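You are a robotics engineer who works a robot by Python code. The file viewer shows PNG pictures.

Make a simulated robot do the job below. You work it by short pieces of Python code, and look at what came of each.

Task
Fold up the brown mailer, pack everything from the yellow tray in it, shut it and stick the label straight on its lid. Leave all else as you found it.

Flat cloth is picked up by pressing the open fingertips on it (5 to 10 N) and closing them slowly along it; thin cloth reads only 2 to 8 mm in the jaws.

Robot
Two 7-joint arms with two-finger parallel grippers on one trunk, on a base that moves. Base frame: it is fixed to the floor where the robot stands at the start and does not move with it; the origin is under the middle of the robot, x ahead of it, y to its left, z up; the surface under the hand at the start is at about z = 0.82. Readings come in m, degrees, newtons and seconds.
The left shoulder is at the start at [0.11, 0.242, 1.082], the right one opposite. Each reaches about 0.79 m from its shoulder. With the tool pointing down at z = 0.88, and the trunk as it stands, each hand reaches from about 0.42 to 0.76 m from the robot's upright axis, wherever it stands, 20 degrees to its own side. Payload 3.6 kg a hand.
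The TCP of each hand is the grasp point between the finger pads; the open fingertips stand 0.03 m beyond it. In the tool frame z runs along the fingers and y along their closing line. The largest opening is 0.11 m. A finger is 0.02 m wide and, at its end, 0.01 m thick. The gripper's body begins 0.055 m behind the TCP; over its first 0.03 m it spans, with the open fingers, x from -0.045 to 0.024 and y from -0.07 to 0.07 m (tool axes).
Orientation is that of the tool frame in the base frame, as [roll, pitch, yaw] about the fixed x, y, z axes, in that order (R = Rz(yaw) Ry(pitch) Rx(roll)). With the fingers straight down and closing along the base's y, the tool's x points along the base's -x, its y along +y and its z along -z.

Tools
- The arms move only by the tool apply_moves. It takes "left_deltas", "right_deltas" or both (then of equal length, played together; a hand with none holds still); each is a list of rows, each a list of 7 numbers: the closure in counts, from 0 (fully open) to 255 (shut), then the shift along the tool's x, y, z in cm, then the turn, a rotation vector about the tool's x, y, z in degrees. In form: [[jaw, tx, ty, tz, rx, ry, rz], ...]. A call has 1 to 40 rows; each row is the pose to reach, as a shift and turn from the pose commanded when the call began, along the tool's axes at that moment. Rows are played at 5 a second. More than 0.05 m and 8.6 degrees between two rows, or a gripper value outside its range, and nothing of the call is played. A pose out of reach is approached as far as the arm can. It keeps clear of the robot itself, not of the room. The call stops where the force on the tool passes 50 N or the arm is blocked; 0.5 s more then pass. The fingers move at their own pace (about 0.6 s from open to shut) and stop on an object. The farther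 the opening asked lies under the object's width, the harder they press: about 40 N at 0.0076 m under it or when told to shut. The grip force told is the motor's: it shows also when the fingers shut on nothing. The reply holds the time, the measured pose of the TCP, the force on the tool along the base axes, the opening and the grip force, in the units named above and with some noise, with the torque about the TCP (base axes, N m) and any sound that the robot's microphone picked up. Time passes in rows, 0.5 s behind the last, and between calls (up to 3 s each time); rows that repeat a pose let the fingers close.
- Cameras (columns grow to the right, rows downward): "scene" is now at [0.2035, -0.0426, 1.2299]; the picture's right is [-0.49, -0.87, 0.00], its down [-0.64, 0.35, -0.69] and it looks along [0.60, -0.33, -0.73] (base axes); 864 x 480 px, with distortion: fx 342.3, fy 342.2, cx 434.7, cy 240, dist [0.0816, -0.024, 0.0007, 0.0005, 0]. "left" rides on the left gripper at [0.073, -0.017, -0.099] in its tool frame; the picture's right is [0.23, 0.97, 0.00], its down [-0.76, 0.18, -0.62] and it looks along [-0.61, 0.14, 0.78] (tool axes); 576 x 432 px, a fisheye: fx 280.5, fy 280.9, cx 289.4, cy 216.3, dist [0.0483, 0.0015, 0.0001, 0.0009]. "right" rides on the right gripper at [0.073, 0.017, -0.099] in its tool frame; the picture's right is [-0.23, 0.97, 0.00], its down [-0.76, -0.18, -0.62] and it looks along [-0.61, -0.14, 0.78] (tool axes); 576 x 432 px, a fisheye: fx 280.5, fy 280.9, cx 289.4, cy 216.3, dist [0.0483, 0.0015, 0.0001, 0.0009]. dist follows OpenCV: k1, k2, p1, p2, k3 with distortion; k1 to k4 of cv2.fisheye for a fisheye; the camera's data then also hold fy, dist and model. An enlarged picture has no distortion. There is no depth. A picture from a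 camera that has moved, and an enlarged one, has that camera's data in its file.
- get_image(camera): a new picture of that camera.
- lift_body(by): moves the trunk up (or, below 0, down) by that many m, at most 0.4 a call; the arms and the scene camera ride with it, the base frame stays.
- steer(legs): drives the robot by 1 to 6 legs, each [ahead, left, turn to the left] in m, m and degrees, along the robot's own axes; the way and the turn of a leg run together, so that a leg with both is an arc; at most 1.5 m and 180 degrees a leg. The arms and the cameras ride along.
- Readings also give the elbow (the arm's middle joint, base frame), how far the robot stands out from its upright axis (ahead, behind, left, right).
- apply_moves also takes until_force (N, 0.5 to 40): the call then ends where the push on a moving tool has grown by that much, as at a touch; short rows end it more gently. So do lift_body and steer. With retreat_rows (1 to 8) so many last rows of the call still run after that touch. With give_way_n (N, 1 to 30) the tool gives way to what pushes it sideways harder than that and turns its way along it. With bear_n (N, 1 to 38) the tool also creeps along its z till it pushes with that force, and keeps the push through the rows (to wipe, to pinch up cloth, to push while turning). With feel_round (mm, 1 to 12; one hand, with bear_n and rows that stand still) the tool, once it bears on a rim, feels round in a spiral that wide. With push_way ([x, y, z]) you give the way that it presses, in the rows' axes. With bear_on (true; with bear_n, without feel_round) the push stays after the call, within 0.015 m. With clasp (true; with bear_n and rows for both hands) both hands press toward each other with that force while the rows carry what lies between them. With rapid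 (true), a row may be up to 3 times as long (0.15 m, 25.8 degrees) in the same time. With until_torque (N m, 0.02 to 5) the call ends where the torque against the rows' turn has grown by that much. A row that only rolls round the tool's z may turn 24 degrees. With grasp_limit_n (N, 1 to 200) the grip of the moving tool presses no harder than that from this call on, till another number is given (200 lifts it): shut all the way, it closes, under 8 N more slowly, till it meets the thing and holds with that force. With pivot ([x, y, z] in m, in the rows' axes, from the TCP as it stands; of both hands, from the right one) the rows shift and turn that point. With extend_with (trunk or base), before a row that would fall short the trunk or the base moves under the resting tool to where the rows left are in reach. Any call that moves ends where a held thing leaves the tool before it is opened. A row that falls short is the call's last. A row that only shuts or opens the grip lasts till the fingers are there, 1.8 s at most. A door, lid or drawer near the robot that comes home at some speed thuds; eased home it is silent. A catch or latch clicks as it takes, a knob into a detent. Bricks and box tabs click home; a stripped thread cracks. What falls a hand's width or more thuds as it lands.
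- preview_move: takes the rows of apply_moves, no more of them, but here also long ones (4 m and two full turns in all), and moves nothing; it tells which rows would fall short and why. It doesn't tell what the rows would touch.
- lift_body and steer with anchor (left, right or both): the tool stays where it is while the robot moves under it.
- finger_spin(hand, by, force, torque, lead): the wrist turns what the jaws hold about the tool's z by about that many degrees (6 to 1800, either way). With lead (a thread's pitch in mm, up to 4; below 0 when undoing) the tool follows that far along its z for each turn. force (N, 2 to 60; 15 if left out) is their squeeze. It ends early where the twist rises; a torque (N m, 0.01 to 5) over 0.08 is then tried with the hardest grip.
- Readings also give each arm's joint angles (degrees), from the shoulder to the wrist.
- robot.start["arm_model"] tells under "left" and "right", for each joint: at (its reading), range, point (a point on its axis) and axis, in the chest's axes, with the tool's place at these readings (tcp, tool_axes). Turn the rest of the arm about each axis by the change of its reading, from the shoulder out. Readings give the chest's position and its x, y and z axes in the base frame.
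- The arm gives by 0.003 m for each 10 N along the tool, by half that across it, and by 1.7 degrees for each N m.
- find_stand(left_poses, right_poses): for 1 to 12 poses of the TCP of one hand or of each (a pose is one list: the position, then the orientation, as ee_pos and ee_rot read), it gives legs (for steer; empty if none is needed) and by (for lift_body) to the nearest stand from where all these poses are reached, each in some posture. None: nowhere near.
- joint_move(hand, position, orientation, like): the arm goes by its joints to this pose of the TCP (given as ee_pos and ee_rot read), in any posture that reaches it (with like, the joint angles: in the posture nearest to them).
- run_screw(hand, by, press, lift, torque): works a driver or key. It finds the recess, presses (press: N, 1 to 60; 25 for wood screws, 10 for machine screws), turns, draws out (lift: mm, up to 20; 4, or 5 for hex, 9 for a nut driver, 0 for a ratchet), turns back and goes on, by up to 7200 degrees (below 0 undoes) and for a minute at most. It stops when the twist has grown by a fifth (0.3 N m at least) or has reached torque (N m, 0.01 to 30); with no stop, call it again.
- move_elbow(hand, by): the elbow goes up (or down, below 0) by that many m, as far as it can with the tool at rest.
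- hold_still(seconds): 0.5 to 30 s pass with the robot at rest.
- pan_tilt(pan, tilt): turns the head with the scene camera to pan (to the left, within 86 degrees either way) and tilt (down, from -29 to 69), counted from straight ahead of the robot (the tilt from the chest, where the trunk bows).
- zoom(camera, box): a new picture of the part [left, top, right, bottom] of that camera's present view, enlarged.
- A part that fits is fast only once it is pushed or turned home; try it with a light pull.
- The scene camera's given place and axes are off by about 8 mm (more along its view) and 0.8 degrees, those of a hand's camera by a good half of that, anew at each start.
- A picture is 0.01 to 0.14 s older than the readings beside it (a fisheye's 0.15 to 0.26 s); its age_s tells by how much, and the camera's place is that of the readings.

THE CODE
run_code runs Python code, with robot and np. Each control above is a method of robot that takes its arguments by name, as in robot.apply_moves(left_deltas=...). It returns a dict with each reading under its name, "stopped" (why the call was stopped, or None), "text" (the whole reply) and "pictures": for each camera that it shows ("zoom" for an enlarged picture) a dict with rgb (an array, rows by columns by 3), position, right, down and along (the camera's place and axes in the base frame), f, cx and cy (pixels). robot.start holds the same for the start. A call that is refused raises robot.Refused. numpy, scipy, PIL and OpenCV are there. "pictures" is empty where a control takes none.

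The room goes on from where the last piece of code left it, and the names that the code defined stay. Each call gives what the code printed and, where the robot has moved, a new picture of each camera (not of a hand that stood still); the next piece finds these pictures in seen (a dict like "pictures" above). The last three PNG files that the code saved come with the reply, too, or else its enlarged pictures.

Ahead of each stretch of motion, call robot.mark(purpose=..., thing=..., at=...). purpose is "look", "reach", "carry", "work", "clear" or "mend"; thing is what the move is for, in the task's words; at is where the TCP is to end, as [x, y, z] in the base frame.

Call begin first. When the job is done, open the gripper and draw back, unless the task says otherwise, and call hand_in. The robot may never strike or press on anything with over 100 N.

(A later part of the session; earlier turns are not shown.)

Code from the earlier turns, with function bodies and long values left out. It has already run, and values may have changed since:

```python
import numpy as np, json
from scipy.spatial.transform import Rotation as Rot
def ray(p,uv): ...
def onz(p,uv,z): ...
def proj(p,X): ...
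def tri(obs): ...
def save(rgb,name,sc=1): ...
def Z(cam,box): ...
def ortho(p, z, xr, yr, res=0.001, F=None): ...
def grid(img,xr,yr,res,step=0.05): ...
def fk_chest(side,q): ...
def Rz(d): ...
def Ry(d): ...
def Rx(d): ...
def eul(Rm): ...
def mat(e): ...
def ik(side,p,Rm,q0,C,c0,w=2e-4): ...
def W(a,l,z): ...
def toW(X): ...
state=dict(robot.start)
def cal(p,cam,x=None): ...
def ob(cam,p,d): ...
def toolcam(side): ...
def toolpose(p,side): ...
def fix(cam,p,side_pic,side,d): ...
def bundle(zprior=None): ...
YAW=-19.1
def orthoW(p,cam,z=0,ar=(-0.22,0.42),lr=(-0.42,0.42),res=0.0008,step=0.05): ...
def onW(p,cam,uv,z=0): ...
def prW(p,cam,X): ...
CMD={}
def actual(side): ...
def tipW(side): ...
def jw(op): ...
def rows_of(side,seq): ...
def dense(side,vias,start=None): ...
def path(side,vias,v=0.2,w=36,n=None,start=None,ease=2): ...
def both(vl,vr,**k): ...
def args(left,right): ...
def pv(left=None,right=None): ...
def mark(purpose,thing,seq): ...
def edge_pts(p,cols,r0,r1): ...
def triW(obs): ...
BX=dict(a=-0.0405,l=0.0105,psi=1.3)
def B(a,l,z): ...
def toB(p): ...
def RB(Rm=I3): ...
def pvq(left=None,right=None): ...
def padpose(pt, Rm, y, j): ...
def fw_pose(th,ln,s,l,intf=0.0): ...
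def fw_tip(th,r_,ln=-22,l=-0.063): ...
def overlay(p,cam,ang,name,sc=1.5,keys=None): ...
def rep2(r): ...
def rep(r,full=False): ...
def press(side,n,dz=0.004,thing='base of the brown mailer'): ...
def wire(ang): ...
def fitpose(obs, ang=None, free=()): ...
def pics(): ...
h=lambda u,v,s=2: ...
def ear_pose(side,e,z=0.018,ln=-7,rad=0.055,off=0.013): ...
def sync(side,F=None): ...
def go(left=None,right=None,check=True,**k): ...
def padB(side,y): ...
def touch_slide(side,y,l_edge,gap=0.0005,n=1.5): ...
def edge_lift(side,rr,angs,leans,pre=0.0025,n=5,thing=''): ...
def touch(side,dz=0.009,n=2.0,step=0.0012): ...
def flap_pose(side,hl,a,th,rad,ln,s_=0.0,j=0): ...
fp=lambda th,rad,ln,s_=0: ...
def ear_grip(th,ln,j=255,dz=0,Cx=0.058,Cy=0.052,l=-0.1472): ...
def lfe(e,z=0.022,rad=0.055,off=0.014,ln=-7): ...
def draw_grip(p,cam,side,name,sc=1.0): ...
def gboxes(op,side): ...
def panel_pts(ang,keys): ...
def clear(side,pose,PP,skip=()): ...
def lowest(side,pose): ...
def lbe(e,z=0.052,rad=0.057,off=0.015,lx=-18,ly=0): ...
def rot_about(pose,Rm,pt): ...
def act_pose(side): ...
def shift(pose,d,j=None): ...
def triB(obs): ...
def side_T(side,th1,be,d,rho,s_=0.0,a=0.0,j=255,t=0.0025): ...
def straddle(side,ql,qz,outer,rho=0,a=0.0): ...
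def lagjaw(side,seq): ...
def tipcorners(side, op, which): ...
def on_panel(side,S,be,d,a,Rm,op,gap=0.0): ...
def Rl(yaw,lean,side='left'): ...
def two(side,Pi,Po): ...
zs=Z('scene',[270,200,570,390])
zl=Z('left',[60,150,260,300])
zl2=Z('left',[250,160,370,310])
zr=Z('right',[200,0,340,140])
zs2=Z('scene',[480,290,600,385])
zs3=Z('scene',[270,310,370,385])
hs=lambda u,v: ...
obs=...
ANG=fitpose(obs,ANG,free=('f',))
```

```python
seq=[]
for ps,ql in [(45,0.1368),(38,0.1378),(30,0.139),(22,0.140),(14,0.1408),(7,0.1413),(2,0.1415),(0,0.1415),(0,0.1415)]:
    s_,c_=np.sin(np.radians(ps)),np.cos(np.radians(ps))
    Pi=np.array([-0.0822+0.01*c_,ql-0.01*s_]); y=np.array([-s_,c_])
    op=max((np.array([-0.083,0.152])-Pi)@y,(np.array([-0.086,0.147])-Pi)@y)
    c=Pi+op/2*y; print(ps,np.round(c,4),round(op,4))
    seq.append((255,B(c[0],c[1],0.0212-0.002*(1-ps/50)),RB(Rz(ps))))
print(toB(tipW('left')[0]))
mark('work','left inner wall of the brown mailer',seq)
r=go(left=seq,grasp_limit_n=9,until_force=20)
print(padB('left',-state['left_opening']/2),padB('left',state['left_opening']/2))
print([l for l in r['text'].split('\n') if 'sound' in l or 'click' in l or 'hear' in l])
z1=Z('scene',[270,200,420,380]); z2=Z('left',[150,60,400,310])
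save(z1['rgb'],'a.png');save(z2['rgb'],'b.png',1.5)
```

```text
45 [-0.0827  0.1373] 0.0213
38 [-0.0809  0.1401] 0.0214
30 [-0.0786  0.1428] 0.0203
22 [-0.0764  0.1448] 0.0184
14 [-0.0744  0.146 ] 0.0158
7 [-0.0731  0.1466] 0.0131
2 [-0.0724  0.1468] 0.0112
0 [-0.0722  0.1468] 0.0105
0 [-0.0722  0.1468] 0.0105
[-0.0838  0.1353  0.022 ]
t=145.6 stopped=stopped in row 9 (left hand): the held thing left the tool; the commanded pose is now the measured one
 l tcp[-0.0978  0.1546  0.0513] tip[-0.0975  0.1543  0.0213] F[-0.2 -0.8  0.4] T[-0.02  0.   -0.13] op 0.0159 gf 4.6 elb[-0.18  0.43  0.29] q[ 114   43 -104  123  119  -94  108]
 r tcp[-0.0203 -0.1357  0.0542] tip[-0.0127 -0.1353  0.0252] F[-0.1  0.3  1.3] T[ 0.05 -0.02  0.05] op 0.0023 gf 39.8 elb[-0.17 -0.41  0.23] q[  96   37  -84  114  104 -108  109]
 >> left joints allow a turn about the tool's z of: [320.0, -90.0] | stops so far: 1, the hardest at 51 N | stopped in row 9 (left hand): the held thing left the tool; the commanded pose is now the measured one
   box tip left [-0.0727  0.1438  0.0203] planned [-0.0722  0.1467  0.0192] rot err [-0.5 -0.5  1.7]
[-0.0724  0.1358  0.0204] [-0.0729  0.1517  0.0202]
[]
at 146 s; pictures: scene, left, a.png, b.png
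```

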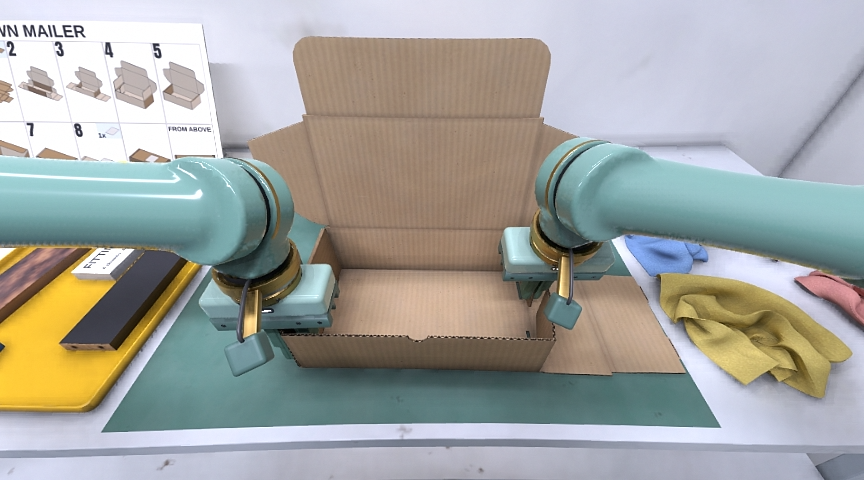

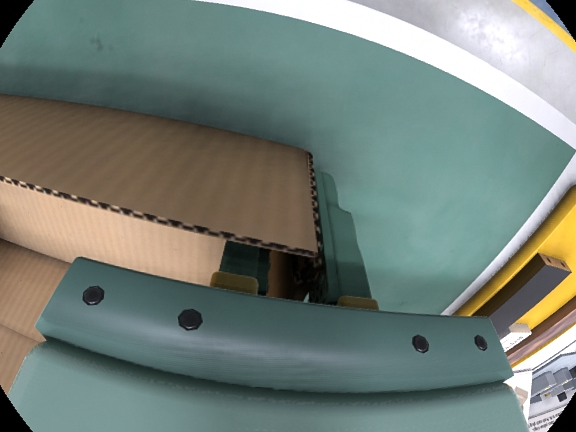

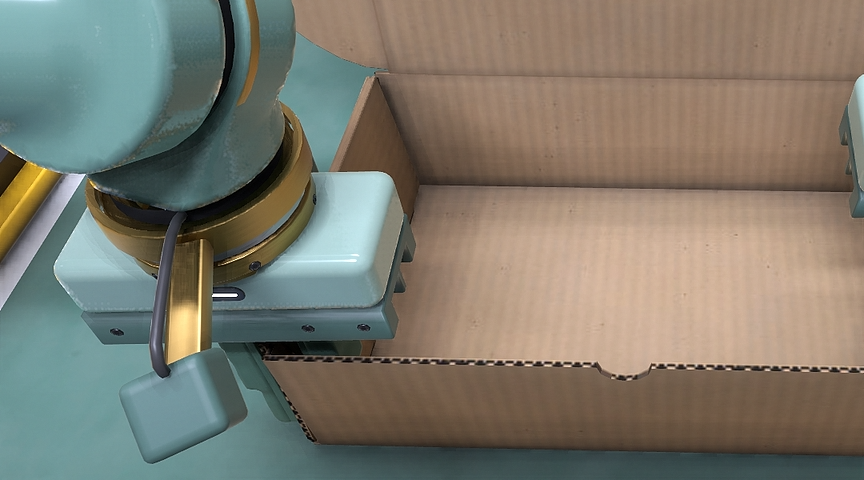

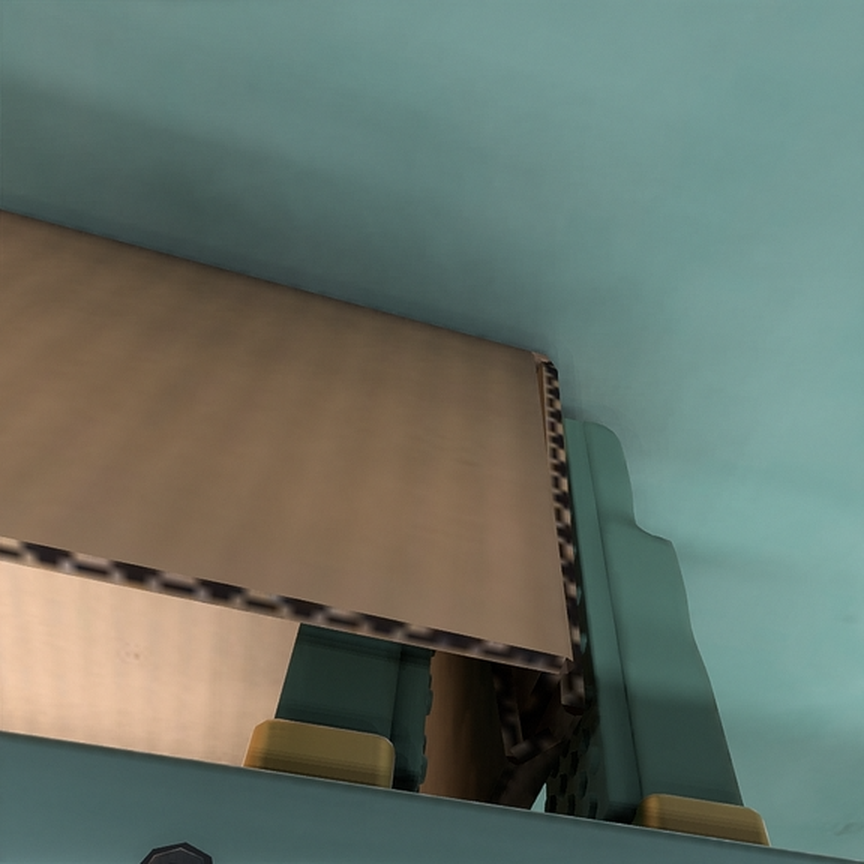

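```python
sync('left'); tp,Rw=tipW('left'); p=toB(tp); print(p)
Rm=RB(Rz(0))
seq=[(255,B(p[0],p[1]+dl,p[2]-dz),Rm) for dl,dz in [(0.001,0),(0.002,0),(0.002,0),(0.002,0.001),(0.002,0.002),(0.002,0.003),(0.002,0.003)]]
mark('work','left inner wall of the brown mailer',seq)
r=go(left=seq,grasp_limit_n=25)
print(padB('left',-state['left_opening']/2),padB('left',state['left_opening']/2))
print([l for l in r['text'].split('\n') if 'sound' in l or 'click' in l or 'hear' in l])
z1=Z('scene',[270,200,420,380]); z2=Z('left',[230,180,360,310])
save(z1['rgb'],'a.png');save(np.clip(z2['rgb']*1.8,0,255),'b.png',1.5)
```

```text
[-0.0727  0.1438  0.0203]
t=147.2 stopped=None
 l tcp[-0.0967  0.1587  0.0501] tip[-0.0967  0.1588  0.0201] F[-1.1  1.3  7. ] T[ 0.06  0.08 -0.12] op 0.0086 gf 20.8 elb[-0.18  0.43  0.29] q[ 113   43 -105  122  120  -95  106]
 r tcp[-0.0195 -0.1371  0.0537] tip[-0.0118 -0.1369  0.0247] F[ 0.1 -0.7 -1.2] T[-0.03 -0.   -0.05] op 0.0019 gf 39.7 elb[-0.17 -0.41  0.23] q[  96   37  -84  114  104 -108  109]
 >> left joints allow a turn about the tool's z of: [310.0, -90.0] | stops so far: 1, the hardest at 51 N
   box tip left [-0.072   0.1483  0.0191] planned [-0.0727  0.1458  0.0173] rot err [ 0.2  0.1 -0.2]
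[-0.072   0.144   0.0191] [-0.072   0.1526  0.0191]
[]
at 147 s; pictures: scene, left, a.png, b.png
```

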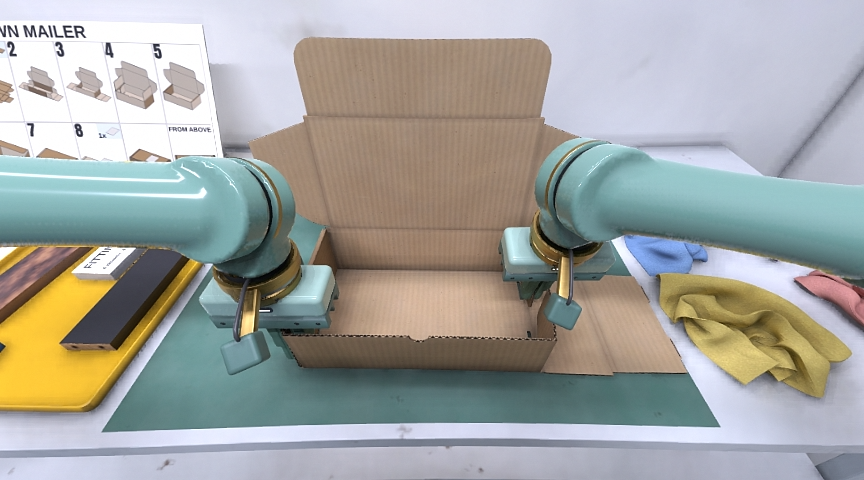

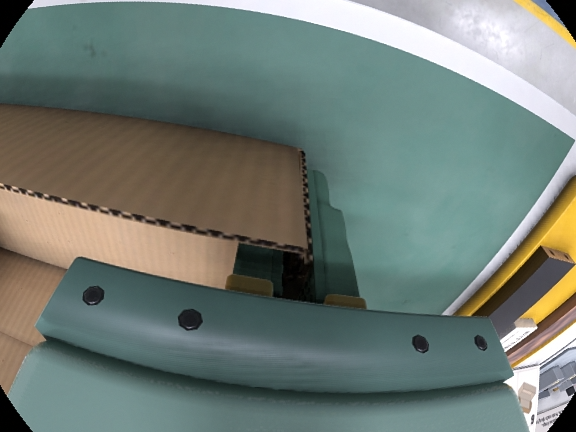

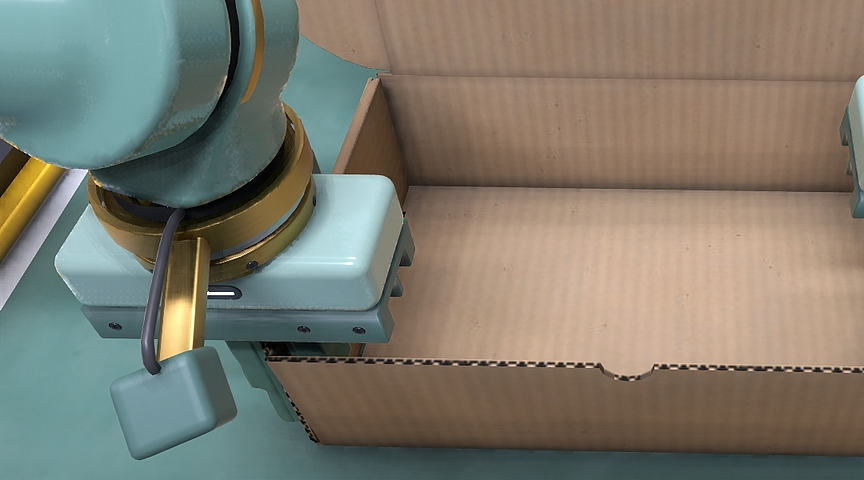

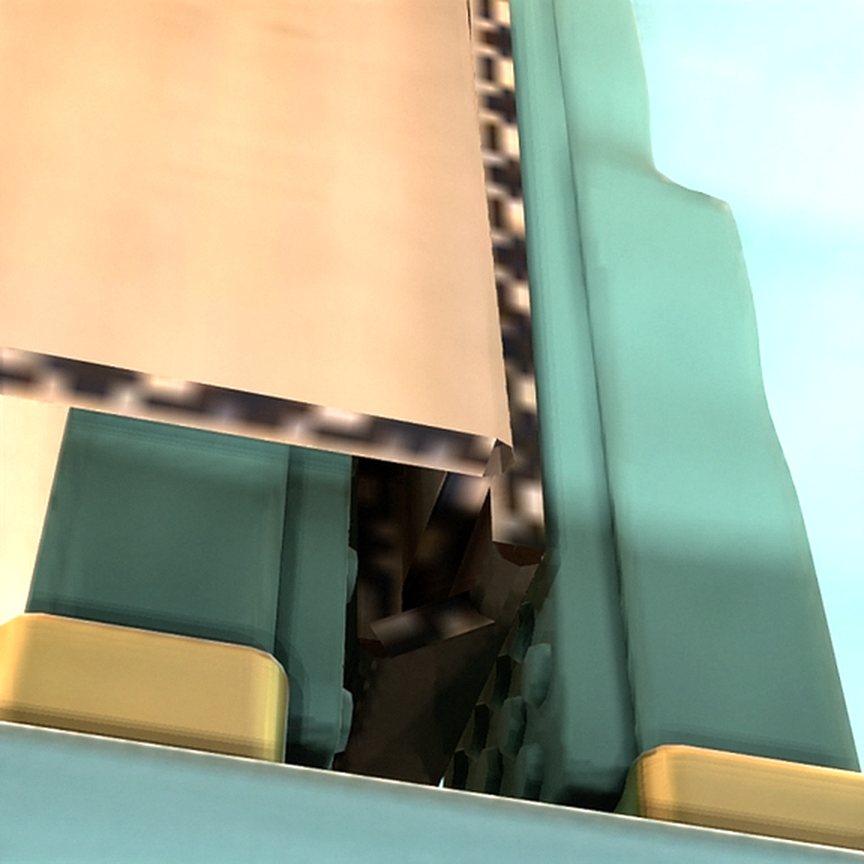

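```python
p=toB(act_pose('left')[1]); print(p, toB(tipW('left')[0]))
l0=toB(tipW('left')[0])[1]+0.001
seq=[]
for ln,z in [(0,0.018),(3,0.0165),(6,0.015),(9,0.0135),(12,0.012),(12,0.009),(12,0.006),(12,0.003),(12,0.0),(12,-0.002)]:
    seq.append((255,B(-0.0715,l0,z),RB(Ry(ln))))
# sign check: hand top must move toward +a
print(RB(Ry(12))@[0,0,1.])
mark('work','top of the left wall of the brown mailer',seq)
print(pvq(left=seq))
```

```text
[-0.072   0.1483  0.0191] [-0.0727  0.1458  0.0173]
[ 0.2079 -0.0045  0.9781]
every row is in reach
at 147 s; pictures: scene
```

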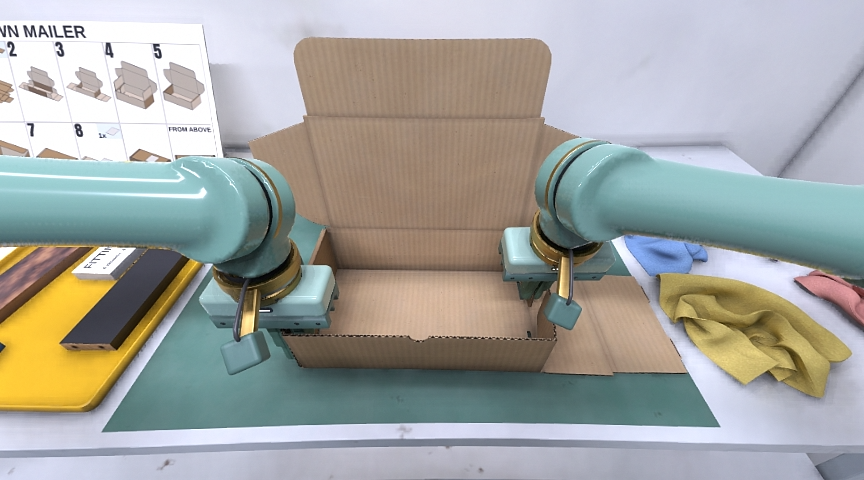

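```python
l0=toB(tipW('left')[0])[1]
seq=[]
for ln,z in [(0,0.0173),(3,0.016),(6,0.0145),(9,0.013),(12,0.0115),(12,0.009),(12,0.006),(12,0.003),(12,0.0),(12,-0.002)]:
    seq.append((255,B(-0.0722,l0,z),RB(Ry(ln))))
mark('work','top of the left wall of the brown mailer',seq)
r=go(left=seq,grasp_limit_n=8,until_force=22)
print(padB('left',-state['left_opening']/2),padB('left',state['left_opening']/2))
print([l for l in r['text'].split('\n') if 'sound' in l or 'click' in l or 'hear' in l]); print([k for k in r if k not in('pictures',)][:30])
z1=Z('scene',[270,200,420,380]); z2=Z('left',[230,180,360,310])
save(z1['rgb'],'a.png');save(np.clip(z2['rgb']*1.8,0,255),'b.png',1.5)
```

```text
t=149.6 stopped=None
 l tcp[-0.0876  0.1575  0.0363] tip[-0.0934  0.1577  0.0069] F[-1.9  4.4 25. ] T[ 0.06 -0.45 -0.15] op 0.0093 gf 10.6 elb[-0.17  0.42  0.28] q[ 111   39 -105  111  131  -98   98]
 r tcp[-0.02   -0.1374  0.054 ] tip[-0.0123 -0.1372  0.025 ] F[ 2.4 -1.6 -0.2] T[-0.02  0.08 -0.11] op 0.0019 gf 39.9 elb[-0.17 -0.41  0.23] q[  96   37  -84  114  105 -108  109]
 >> left joints allow a turn about the tool's z of: [310.0, -100.0] | stops so far: 1, the hardest at 51 N
   box tip left [-0.0686  0.1473  0.0059] planned [-0.0722  0.1458 -0.002 ] rot err [ 0.1 -0.9 -0.2]
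[-0.0686  0.1426  0.0059] [-0.0686  0.1519  0.0059]
[]
['stopped', 'text', 'time', 'left_ee_pos', 'left_ee_rot', 'left_wrist_force', 'left_ft_torque', 'left_opening', 'left_gripper_force', 'left_joint angles', 'left_elbow', 'right_ee_pos', 'right_ee_rot', 'right_wrist_force', 'right_ft_torque', 'right_opening', 'right_gripper_force', 'right_joint angles', 'right_elbow', "left joints allow a turn about the tool's z of", 'trunk travel left (down, up)', 'robot x, y, heading', 'stands out', 'chest position', 'chest axes', 'head pan, tilt', 'stops so far']
at 150 s; pictures: scene, left, a.png, b.png
```

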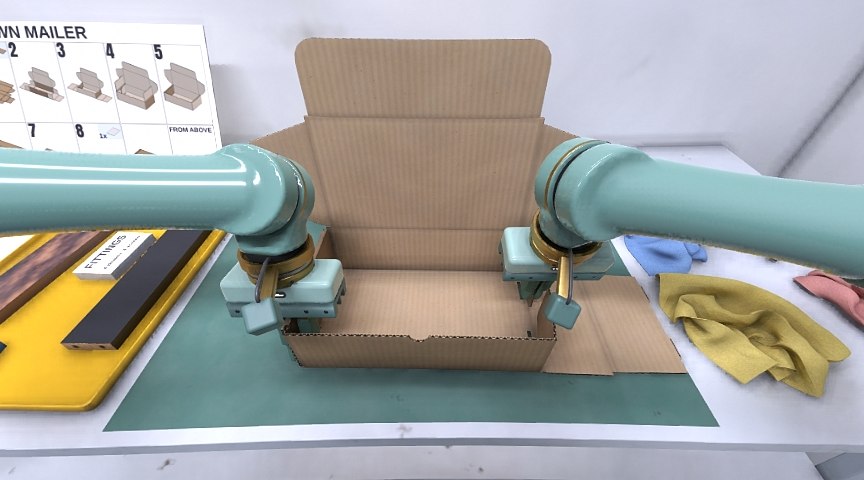

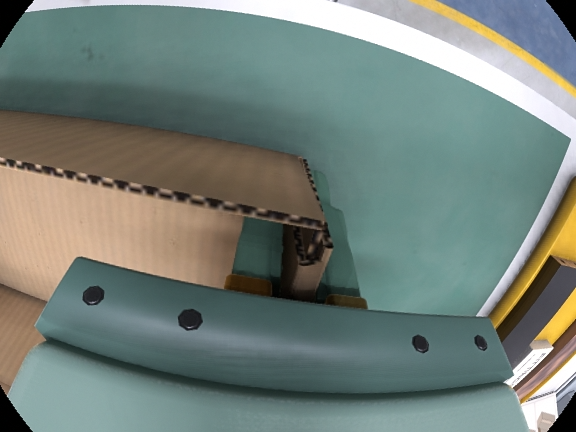

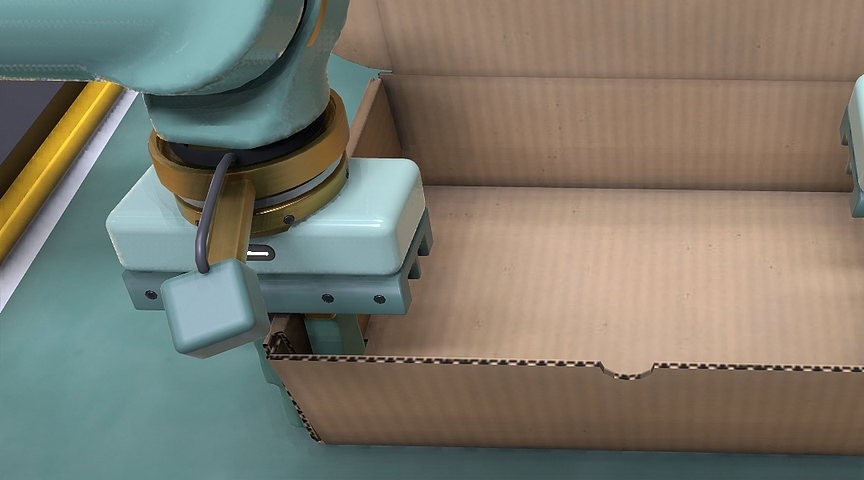

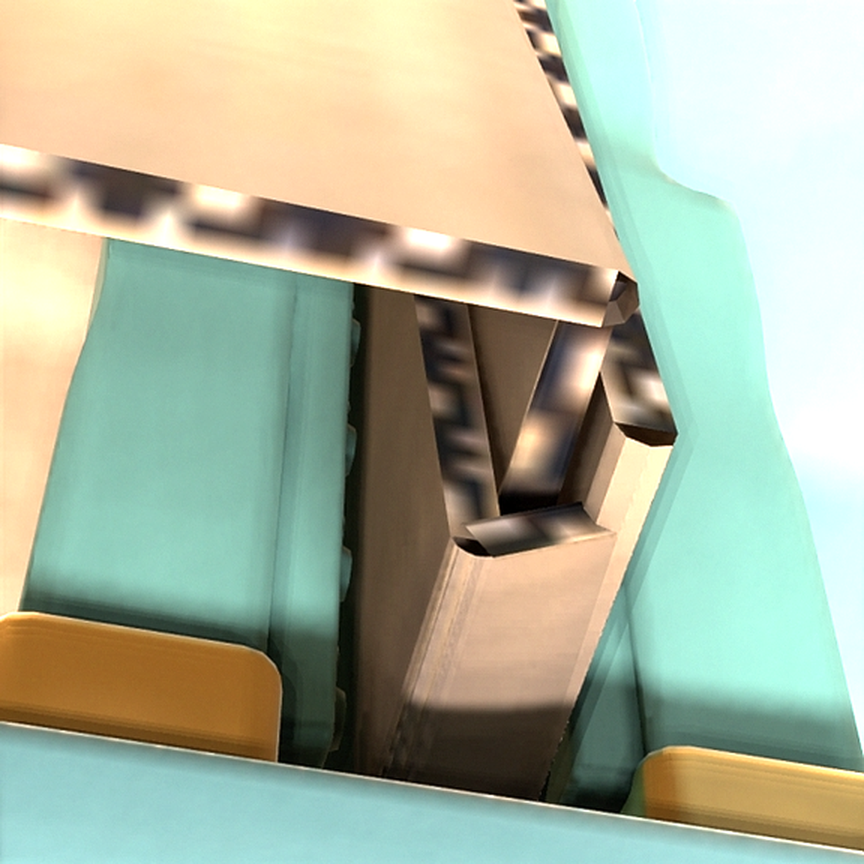

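```python
z1=Z('scene',[300,305,360,345]); z3=Z('scene',[305,215,365,275]); zs=Z('scene',[270,200,570,390]); zr=Z('right',[200,0,340,140])
save(z1['rgb'],'a.png',1.3); save(z3['rgb'],'b.png',1.3); save(zs['rgb'],'c.png',1.5); print(r['text'])
```

```text
time: 149.6
left_ee_pos: [0.5362, -0.0677, 0.8573]
left_ee_rot: [179.9, -11.1, 159.5]
left_wrist_force: [-0.4, 4.8, 25.0]
left_ft_torque: [-0.09, -0.44, -0.15]
left_opening: 0.0093
left_gripper_force: 10.6
left_joint angles: [111.1, 39.2, -105.4, 111.4, 131.2, -98.2, 98.2]
left_elbow: [0.542, 0.2037, 1.1036]
right_ee_pos: [0.5036, -0.3685, 0.875]
right_ee_rot: [179.9, 14.9, 161.9]
right_wrist_force: [1.7, -2.3, -0.2]
right_ft_torque: [0.01, 0.08, -0.11]
right_opening: 0.0019
right_gripper_force: 39.9
right_joint angles: [95.9, 37.2, -84.2, 113.8, 104.6, -108.5, 109.4]
right_elbow: [0.2769, -0.5781, 1.0463]
left joints allow a turn about the tool's z of: [310.0, -100.0]
trunk travel left (down, up): [-0.201, 0.562]
robot x, y, heading: [0.0584, -0.0701, -19.3]
stands out: [0.546, 0.322, 0.485, 0.471]
chest position: [0.1425, -0.0995, 1.0876]
chest axes: [[0.9136, -0.3212, -0.2492], [0.3317, 0.9434, 0.0003], [0.235, -0.0829, 0.9685]]
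head pan, tilt: [0.0, 42.9]
stops so far: 1, the hardest at 51 N
at 150 s; pictures: a.png, b.png, c.png
```

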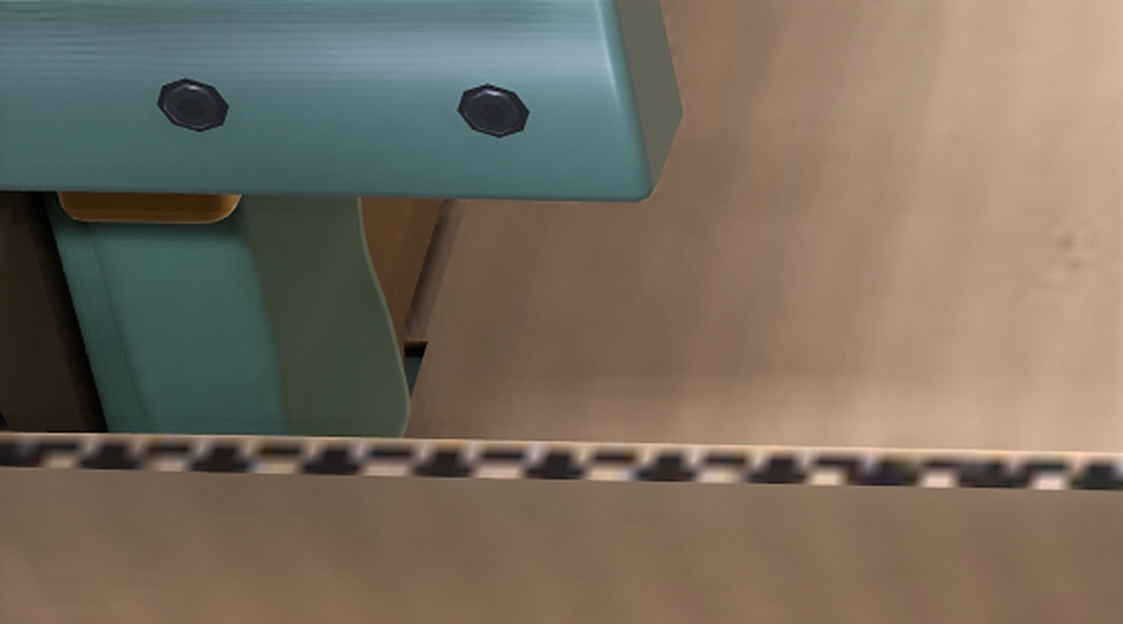

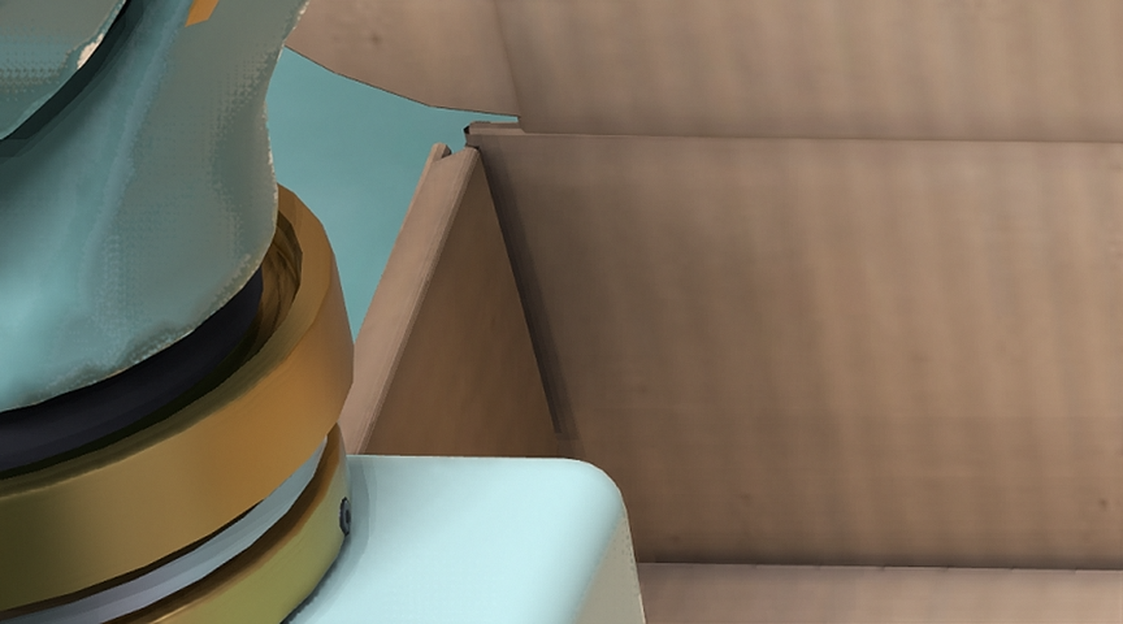

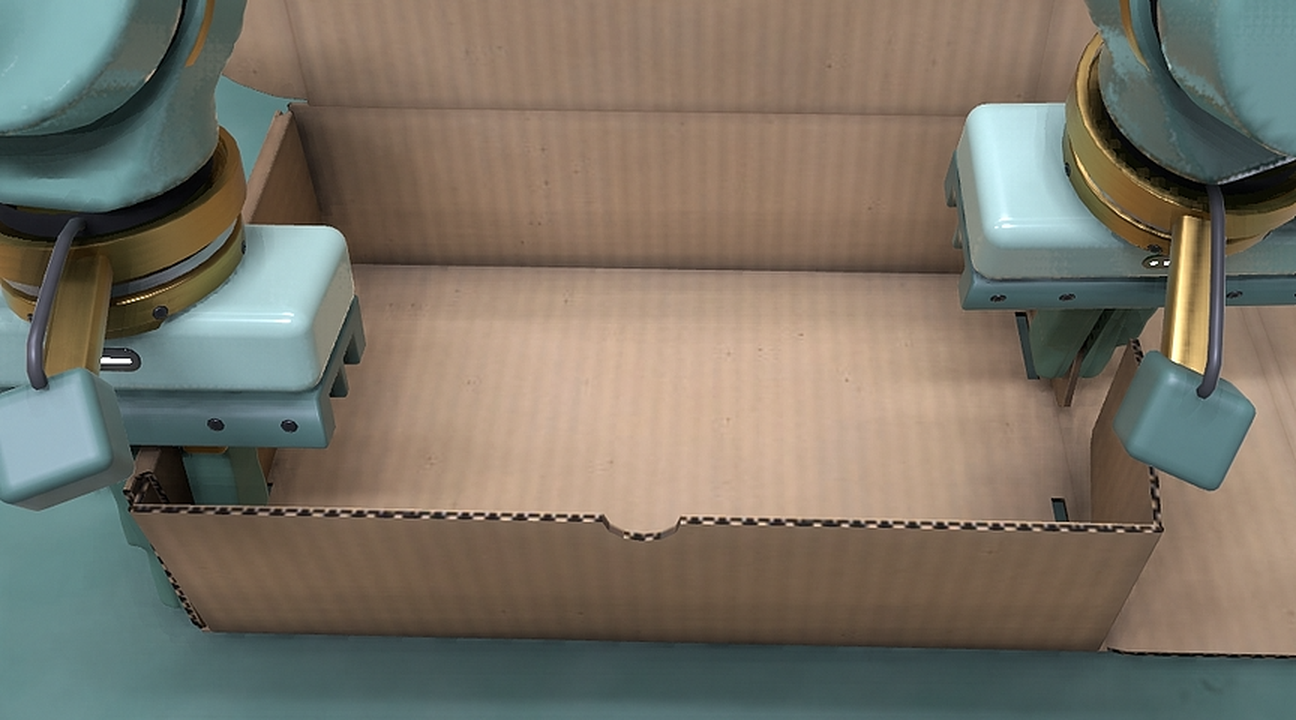

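```python
ps=(255,)+tipW('left')
seq=[shift(ps,[0,0,-dz]) for dz in (0,0.002,0.004,0.006,0.008,0.009)]
mark('work','top of the left wall of the brown mailer',seq)
r=go(left=seq,grasp_limit_n=5,until_force=18)
print([l for l in r['text'].split('\n') if 'sound' in l or 'click' in l or 'hear' in l]); print([k for k in r if k not in('pictures',)][18:])
z1=Z('scene',[300,305,360,345]); z2=Z('left',[230,180,360,310])
save(z1['rgb'],'a.png');save(np.clip(z2['rgb']*1.8,0,255),'b.png',1.5)
```

```text
t=151.1 stopped=None
 l tcp[-0.0881  0.158   0.0339] tip[-0.0931  0.1582  0.0043] F[ 2.   2.6 36.4] T[ 0.05 -1.02 -0.36] op 0.0097 gf 5.9 elb[-0.17  0.42  0.28] q[ 110   40 -105  112  129  -97   98]
 r tcp[-0.0209 -0.1377  0.0548] tip[-0.0134 -0.1375  0.0258] F[ 2.9 -2.1  0.1] T[-0.05  0.15 -0.02] op 0.0019 gf 39.7 elb[-0.17 -0.41  0.22] q[  96   37  -84  114  105 -108  109]
 >> left joints allow a turn about the tool's z of: [310.0, -100.0] | heard: click, click | stops so far: 1, the hardest at 51 N
   box tip left [-0.0683  0.1478  0.0033] planned [-0.0722  0.1458 -0.011 ] rot err [ 0.  -2.4 -0.7]
['heard: click, click']
['right_elbow', "left joints allow a turn about the tool's z of", 'trunk travel left (down, up)', 'robot x, y, heading', 'stands out', 'chest position', 'chest axes', 'head pan, tilt', 'heard', 'stops so far']
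at 153 s; pictures: scene, left, a.png, b.png
```

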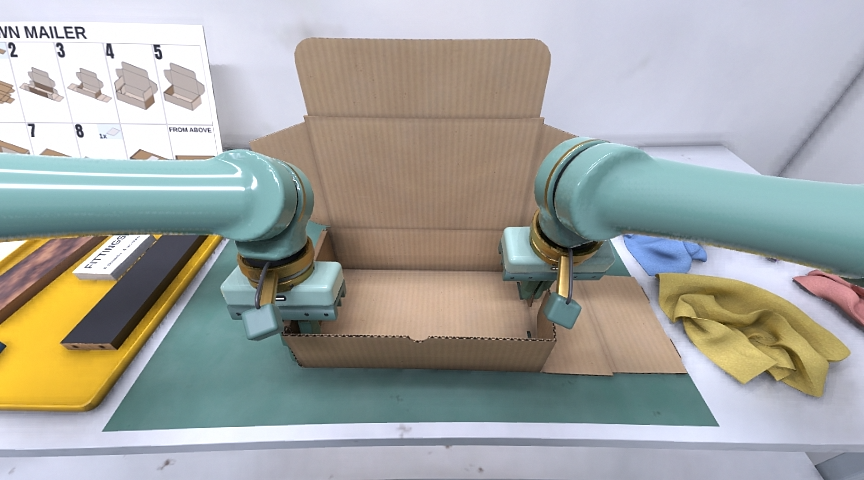

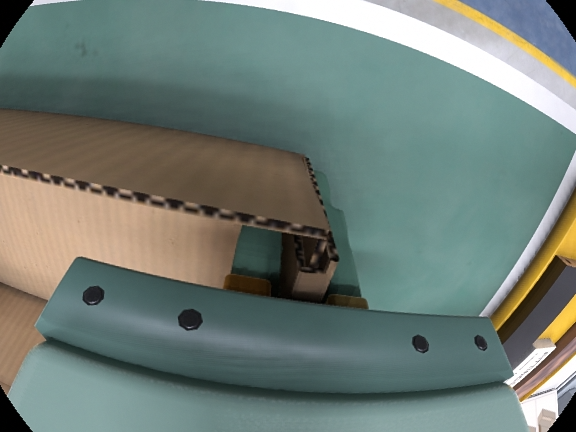

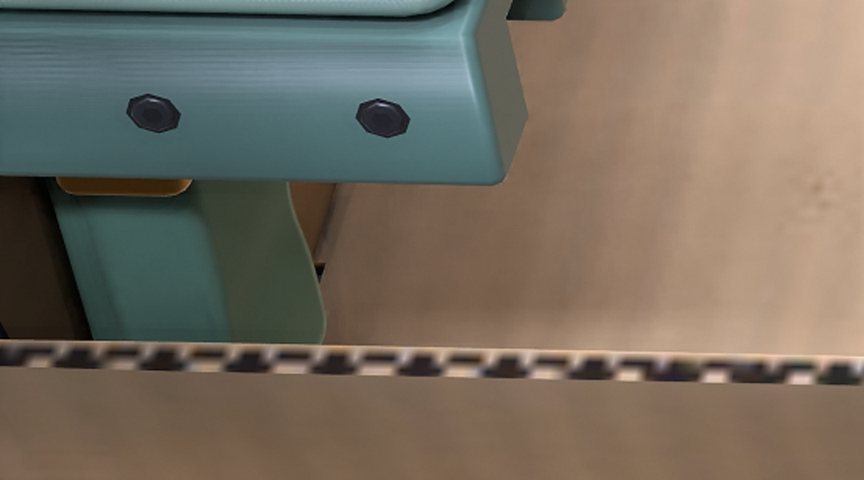

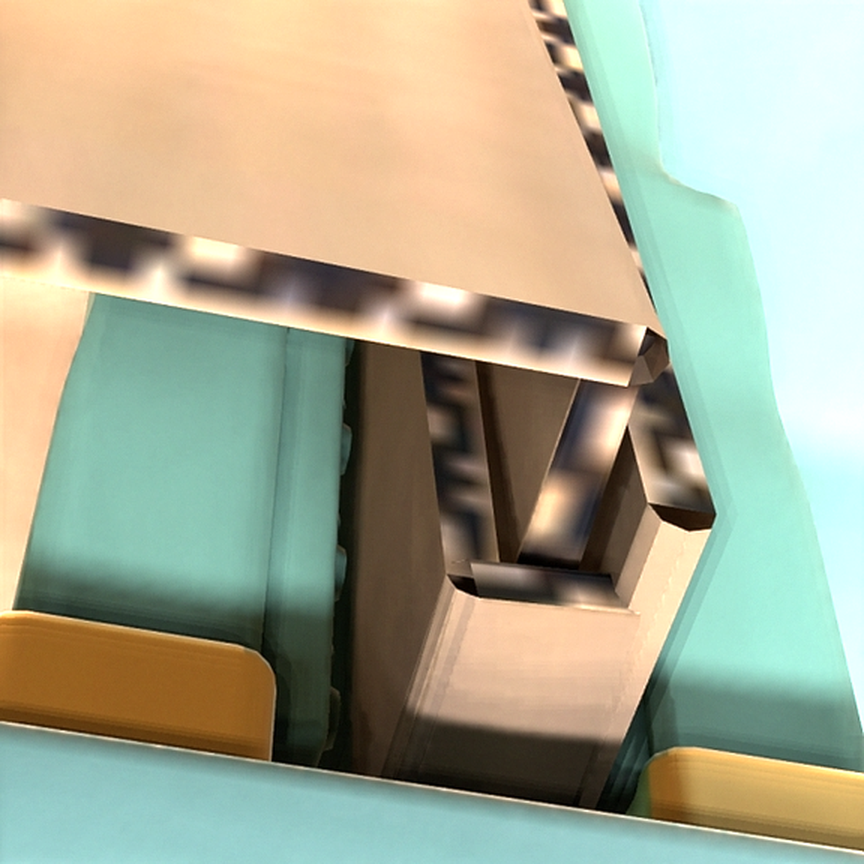

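```python
zs=Z('scene',[270,200,570,390]); zr=Z('right',[200,0,340,140]); zc=Z('scene',[560,230,860,420]); P=pics()
save(zs['rgb'],'a.png',1.5); save(zr['rgb'],'b.png',1.0); save(zc['rgb'],'c.png',1.5)
```

```text
at 157 s; pictures: a.png, b.png, c.png
```

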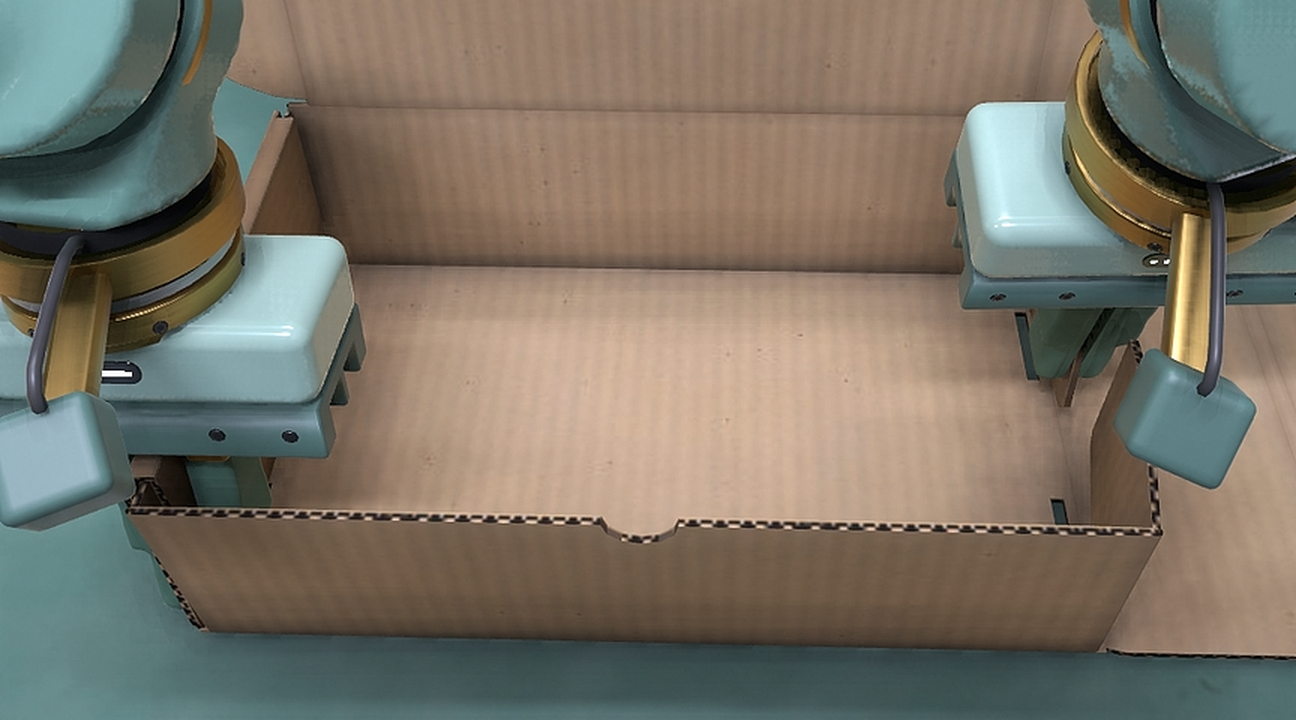

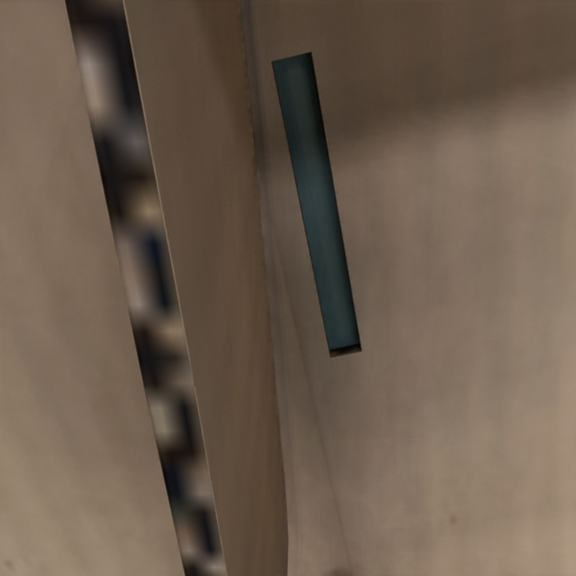

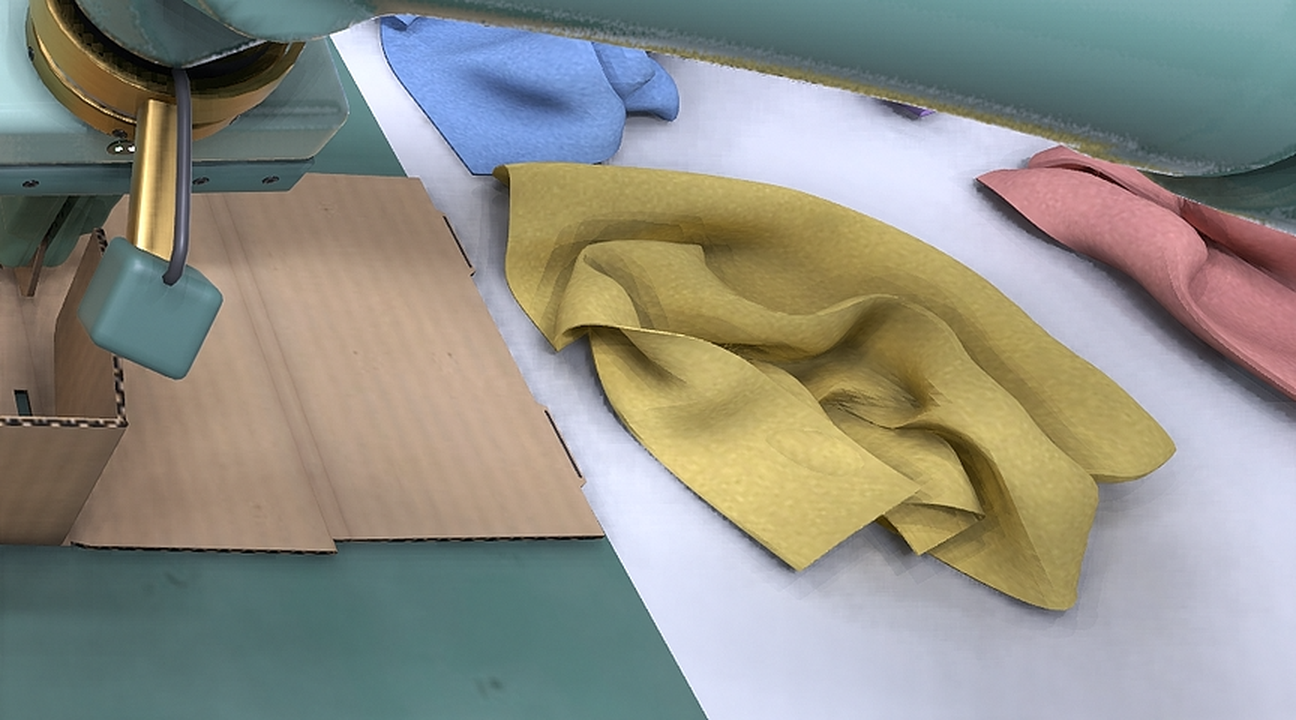

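```python
obs=[(zr,'right',[311,53],'slot2',1),(zr,'right',[272,62],'slot2',2),(zr,'right',[362,351],'slot2',0),(zr,'right',[330,358],'slot2',3),
     (zs,'scene',hs(1050,499),'slot2',0),(zs,'scene',hs(1015,313),'slot3',1),(zs,'scene',hs(1160,532),'f',3),(zs,'scene',hs(134,511),'f',2),(zs,'scene',hs(205,629),'sL',0),
     (zc,'scene',hs(603,535),'iR',3),(zc,'scene',hs(419,179),'iR',2),(zc,'scene',hs(334,550),'sR',3),(P['scene'],'scene',[304,117],'lid',2),(P['scene'],'scene',[546,118],'lid',3)]
ANG.update(iL=180,sL=90)
ANG=fitpose(obs,ANG,free=('f','b'))
La=act_pose('left'); Ra=act_pose('right'); print(toB(La[1]),toB(Ra[1]))
Rt=Rot.from_matrix(Rz(-BX['psi'])@La[2]).as_euler('xyz',degrees=True); print(Rt)
print({k:state[k] for k in ['left_wrist_force','right_wrist_force']})
print('cloth', toB(onW(zc,'scene',[hs(556,350),hs(600,380),hs(680,470),hs(800,568)],-0.004)))
```

```text
fit [-0.0286  0.0108 -1.7703 85.4614 87.4243] res mm [-0.1  0.4  0.1  0.5 -0.2  0.7  0.2  0.6  0.4 -0.   0.2  0.   0.6  0.1 -3.8 -0.7 -3.9  0.2  1.1  1.6 -0.2 -0.4  1.1  0.6 -4.3 -1.4 -0.1  0. ]
[-0.069   0.1453  0.0033] [ 0.0198 -0.1478  0.0248]
[ 0.1     9.6    -0.1297]
{'left_wrist_force': [2.7, 1.8, 36.4], 'right_wrist_force': [2.1, -2.9, 0.1]}
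cloth [[-0.0014 -0.3406 -0.005 ]
 [-0.0137 -0.3503 -0.005 ]
 [-0.0485 -0.36   -0.005 ]
 [-0.0821 -0.3798 -0.005 ]]
at 157 s; pictures: none, as the robot has not moved
```

```python
CMD['left'][1]=CMD['left'][1]+Rz(YAW)@np.array([0.001,0.002,-0.0005]); CMD['left'][0]=255
sync('right',state['right_wrist_force'])
L_flat=shift((255,La[1],La[2]),[0,0,-0.0007])
L_tip=shift(rot_about(L_flat,Rx(-9),(0,0.1507,-0.002)),[0,0,0.0012])
Rs=(255,)+tipW('right'); jo=jw(0.012)
vr=[shift(Rs,[0,0,0.03],jo),(jo,B(0.017,-0.152,0.092),RB(Ry(-12)@Rx(2))),(255,B(0.010,-0.22,0.122),RB(Ry(-8)@Rx(9))),(255,B(0.003,-0.31,0.118),RB(Ry(-3)@Rx(17))),padpose((0,-0.334,0.088),Rx(20),0.01,255),padpose((0,-0.328,0.054),Rx(20),0.01,255)]
sr=[(jo,Rs[1],Rs[2])]*2+path('right',vr,v=0.16,start=(jo,Rs[1],Rs[2]))
sr=[((jo if toB(p[1])[1]>-0.17 else 255),p[1],p[2]) for p in sr]
n=len(sr); print(n)
s1=path('left',[L_flat],n=4,ease=1)
sl=s1+[L_flat]*4+path('left',[L_tip],n=6,start=L_flat,ease=1.5); sl+= [sl[-1]]*(n-len(sl))
for a_,b_ in zip(sl,sr): print(toB(a_[1]),round(np.degrees(np.arcsin((Rz(-BX['psi'])@a_[2])[1,2])),1),round(b_[0]),toB(b_[1]))
print(pvq(sl,sr))
```

```text
15
[-0.0715  0.1453 -0.0092] 0.1 227 [ 0.0192 -0.1474  0.0249]
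[-0.0705  0.1453 -0.0044] -0.0 227 [ 0.0192 -0.1474  0.0249]
[-0.0695  0.1453  0.0003] -0.1 227 [ 0.0192 -0.1474  0.0323]
[-0.069   0.1453  0.0026] -0.1 227 [ 0.0192 -0.1474  0.0548]
[-0.069   0.1453  0.0026] -0.1 227 [ 0.0178 -0.1501  0.0842]
[-0.069   0.1453  0.0026] -0.1 227 [ 0.0148 -0.1665  0.1064]
[-0.069   0.1453  0.0026] -0.1 255 [ 0.0124 -0.1929  0.1175]
[-0.069   0.1453  0.0026] -0.1 255 [ 0.0099 -0.2211  0.122 ]
[-0.069   0.1454  0.0028] 0.5 255 [ 0.0076 -0.2496  0.1216]
[-0.069   0.1456  0.0032] 2.4 255 [ 0.0055 -0.2782  0.1205]
[-0.069   0.1457  0.0036] 4.3 255 [ 0.0033 -0.3067  0.1184]
[-0.069   0.1459  0.004 ] 6.2 255 [ 0.0011 -0.3318  0.1054]
[-0.069   0.1461  0.0045] 8.1 255 [-0.     -0.3434  0.0796]
[-0.069   0.1461  0.0046] 8.8 255 [ 0.     -0.3401  0.0575]
[-0.069   0.1461  0.0046] 8.8 255 [ 0.     -0.3374  0.0506]
every row is in reach
at 160 s; pictures: scene
```

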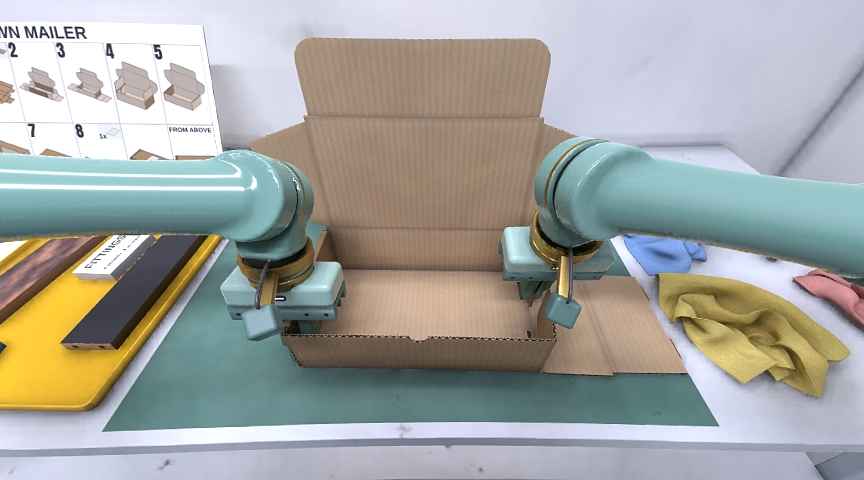

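```python
mark('reach','right side wall of the brown mailer',sr)
r=go(sl+[sl[-1]],sr+[sr[-1]],grasp_limit_n=12)
zs=Z('scene',[460,190,760,400]); zr=Z('right',[160,60,420,320])
save(zs['rgb'],'a.png',1.5); save(zr['rgb'],'b.png',1.5)
```

```text
t=165.1 stopped=None
 l tcp[-0.0884  0.1634  0.0348] tip[-0.0933  0.1591  0.0055] F[ 1.  -0.6  1.8] T[ 0.17 -0.37 -0.03] op 0.0099 gf 11.2 elb[-0.19  0.44  0.27] q[ 107   46 -101  114  127  -92   90]
 r tcp[-0.0401 -0.3357  0.0788] tip[-0.0397 -0.3253  0.0506] F[ 0.3 -0.3  0.5] T[-0.01  0.01  0.01] op 0.0001 gf 0.0 elb[-0.3  -0.53  0.24] q[  89   70  -72  103  134 -100   64]
 >> left joints allow a turn about the tool's z of: [300.0, -110.0] | right joints allow a turn about the tool's z of: [110.0, -280.0] | stops so far: 1, the hardest at 51 N
   box tip left [-0.0693  0.1462  0.0045] planned [-0.069   0.1461  0.0046] rot err [ 0.1 -0.4 -0.1]
   box tip right [-0.0007 -0.3363  0.0496] planned [ 0.     -0.3374  0.0506] rot err [ 0.2 -0.2 -0. ]
at 165 s; pictures: scene, right, left, a.png, b.png
```

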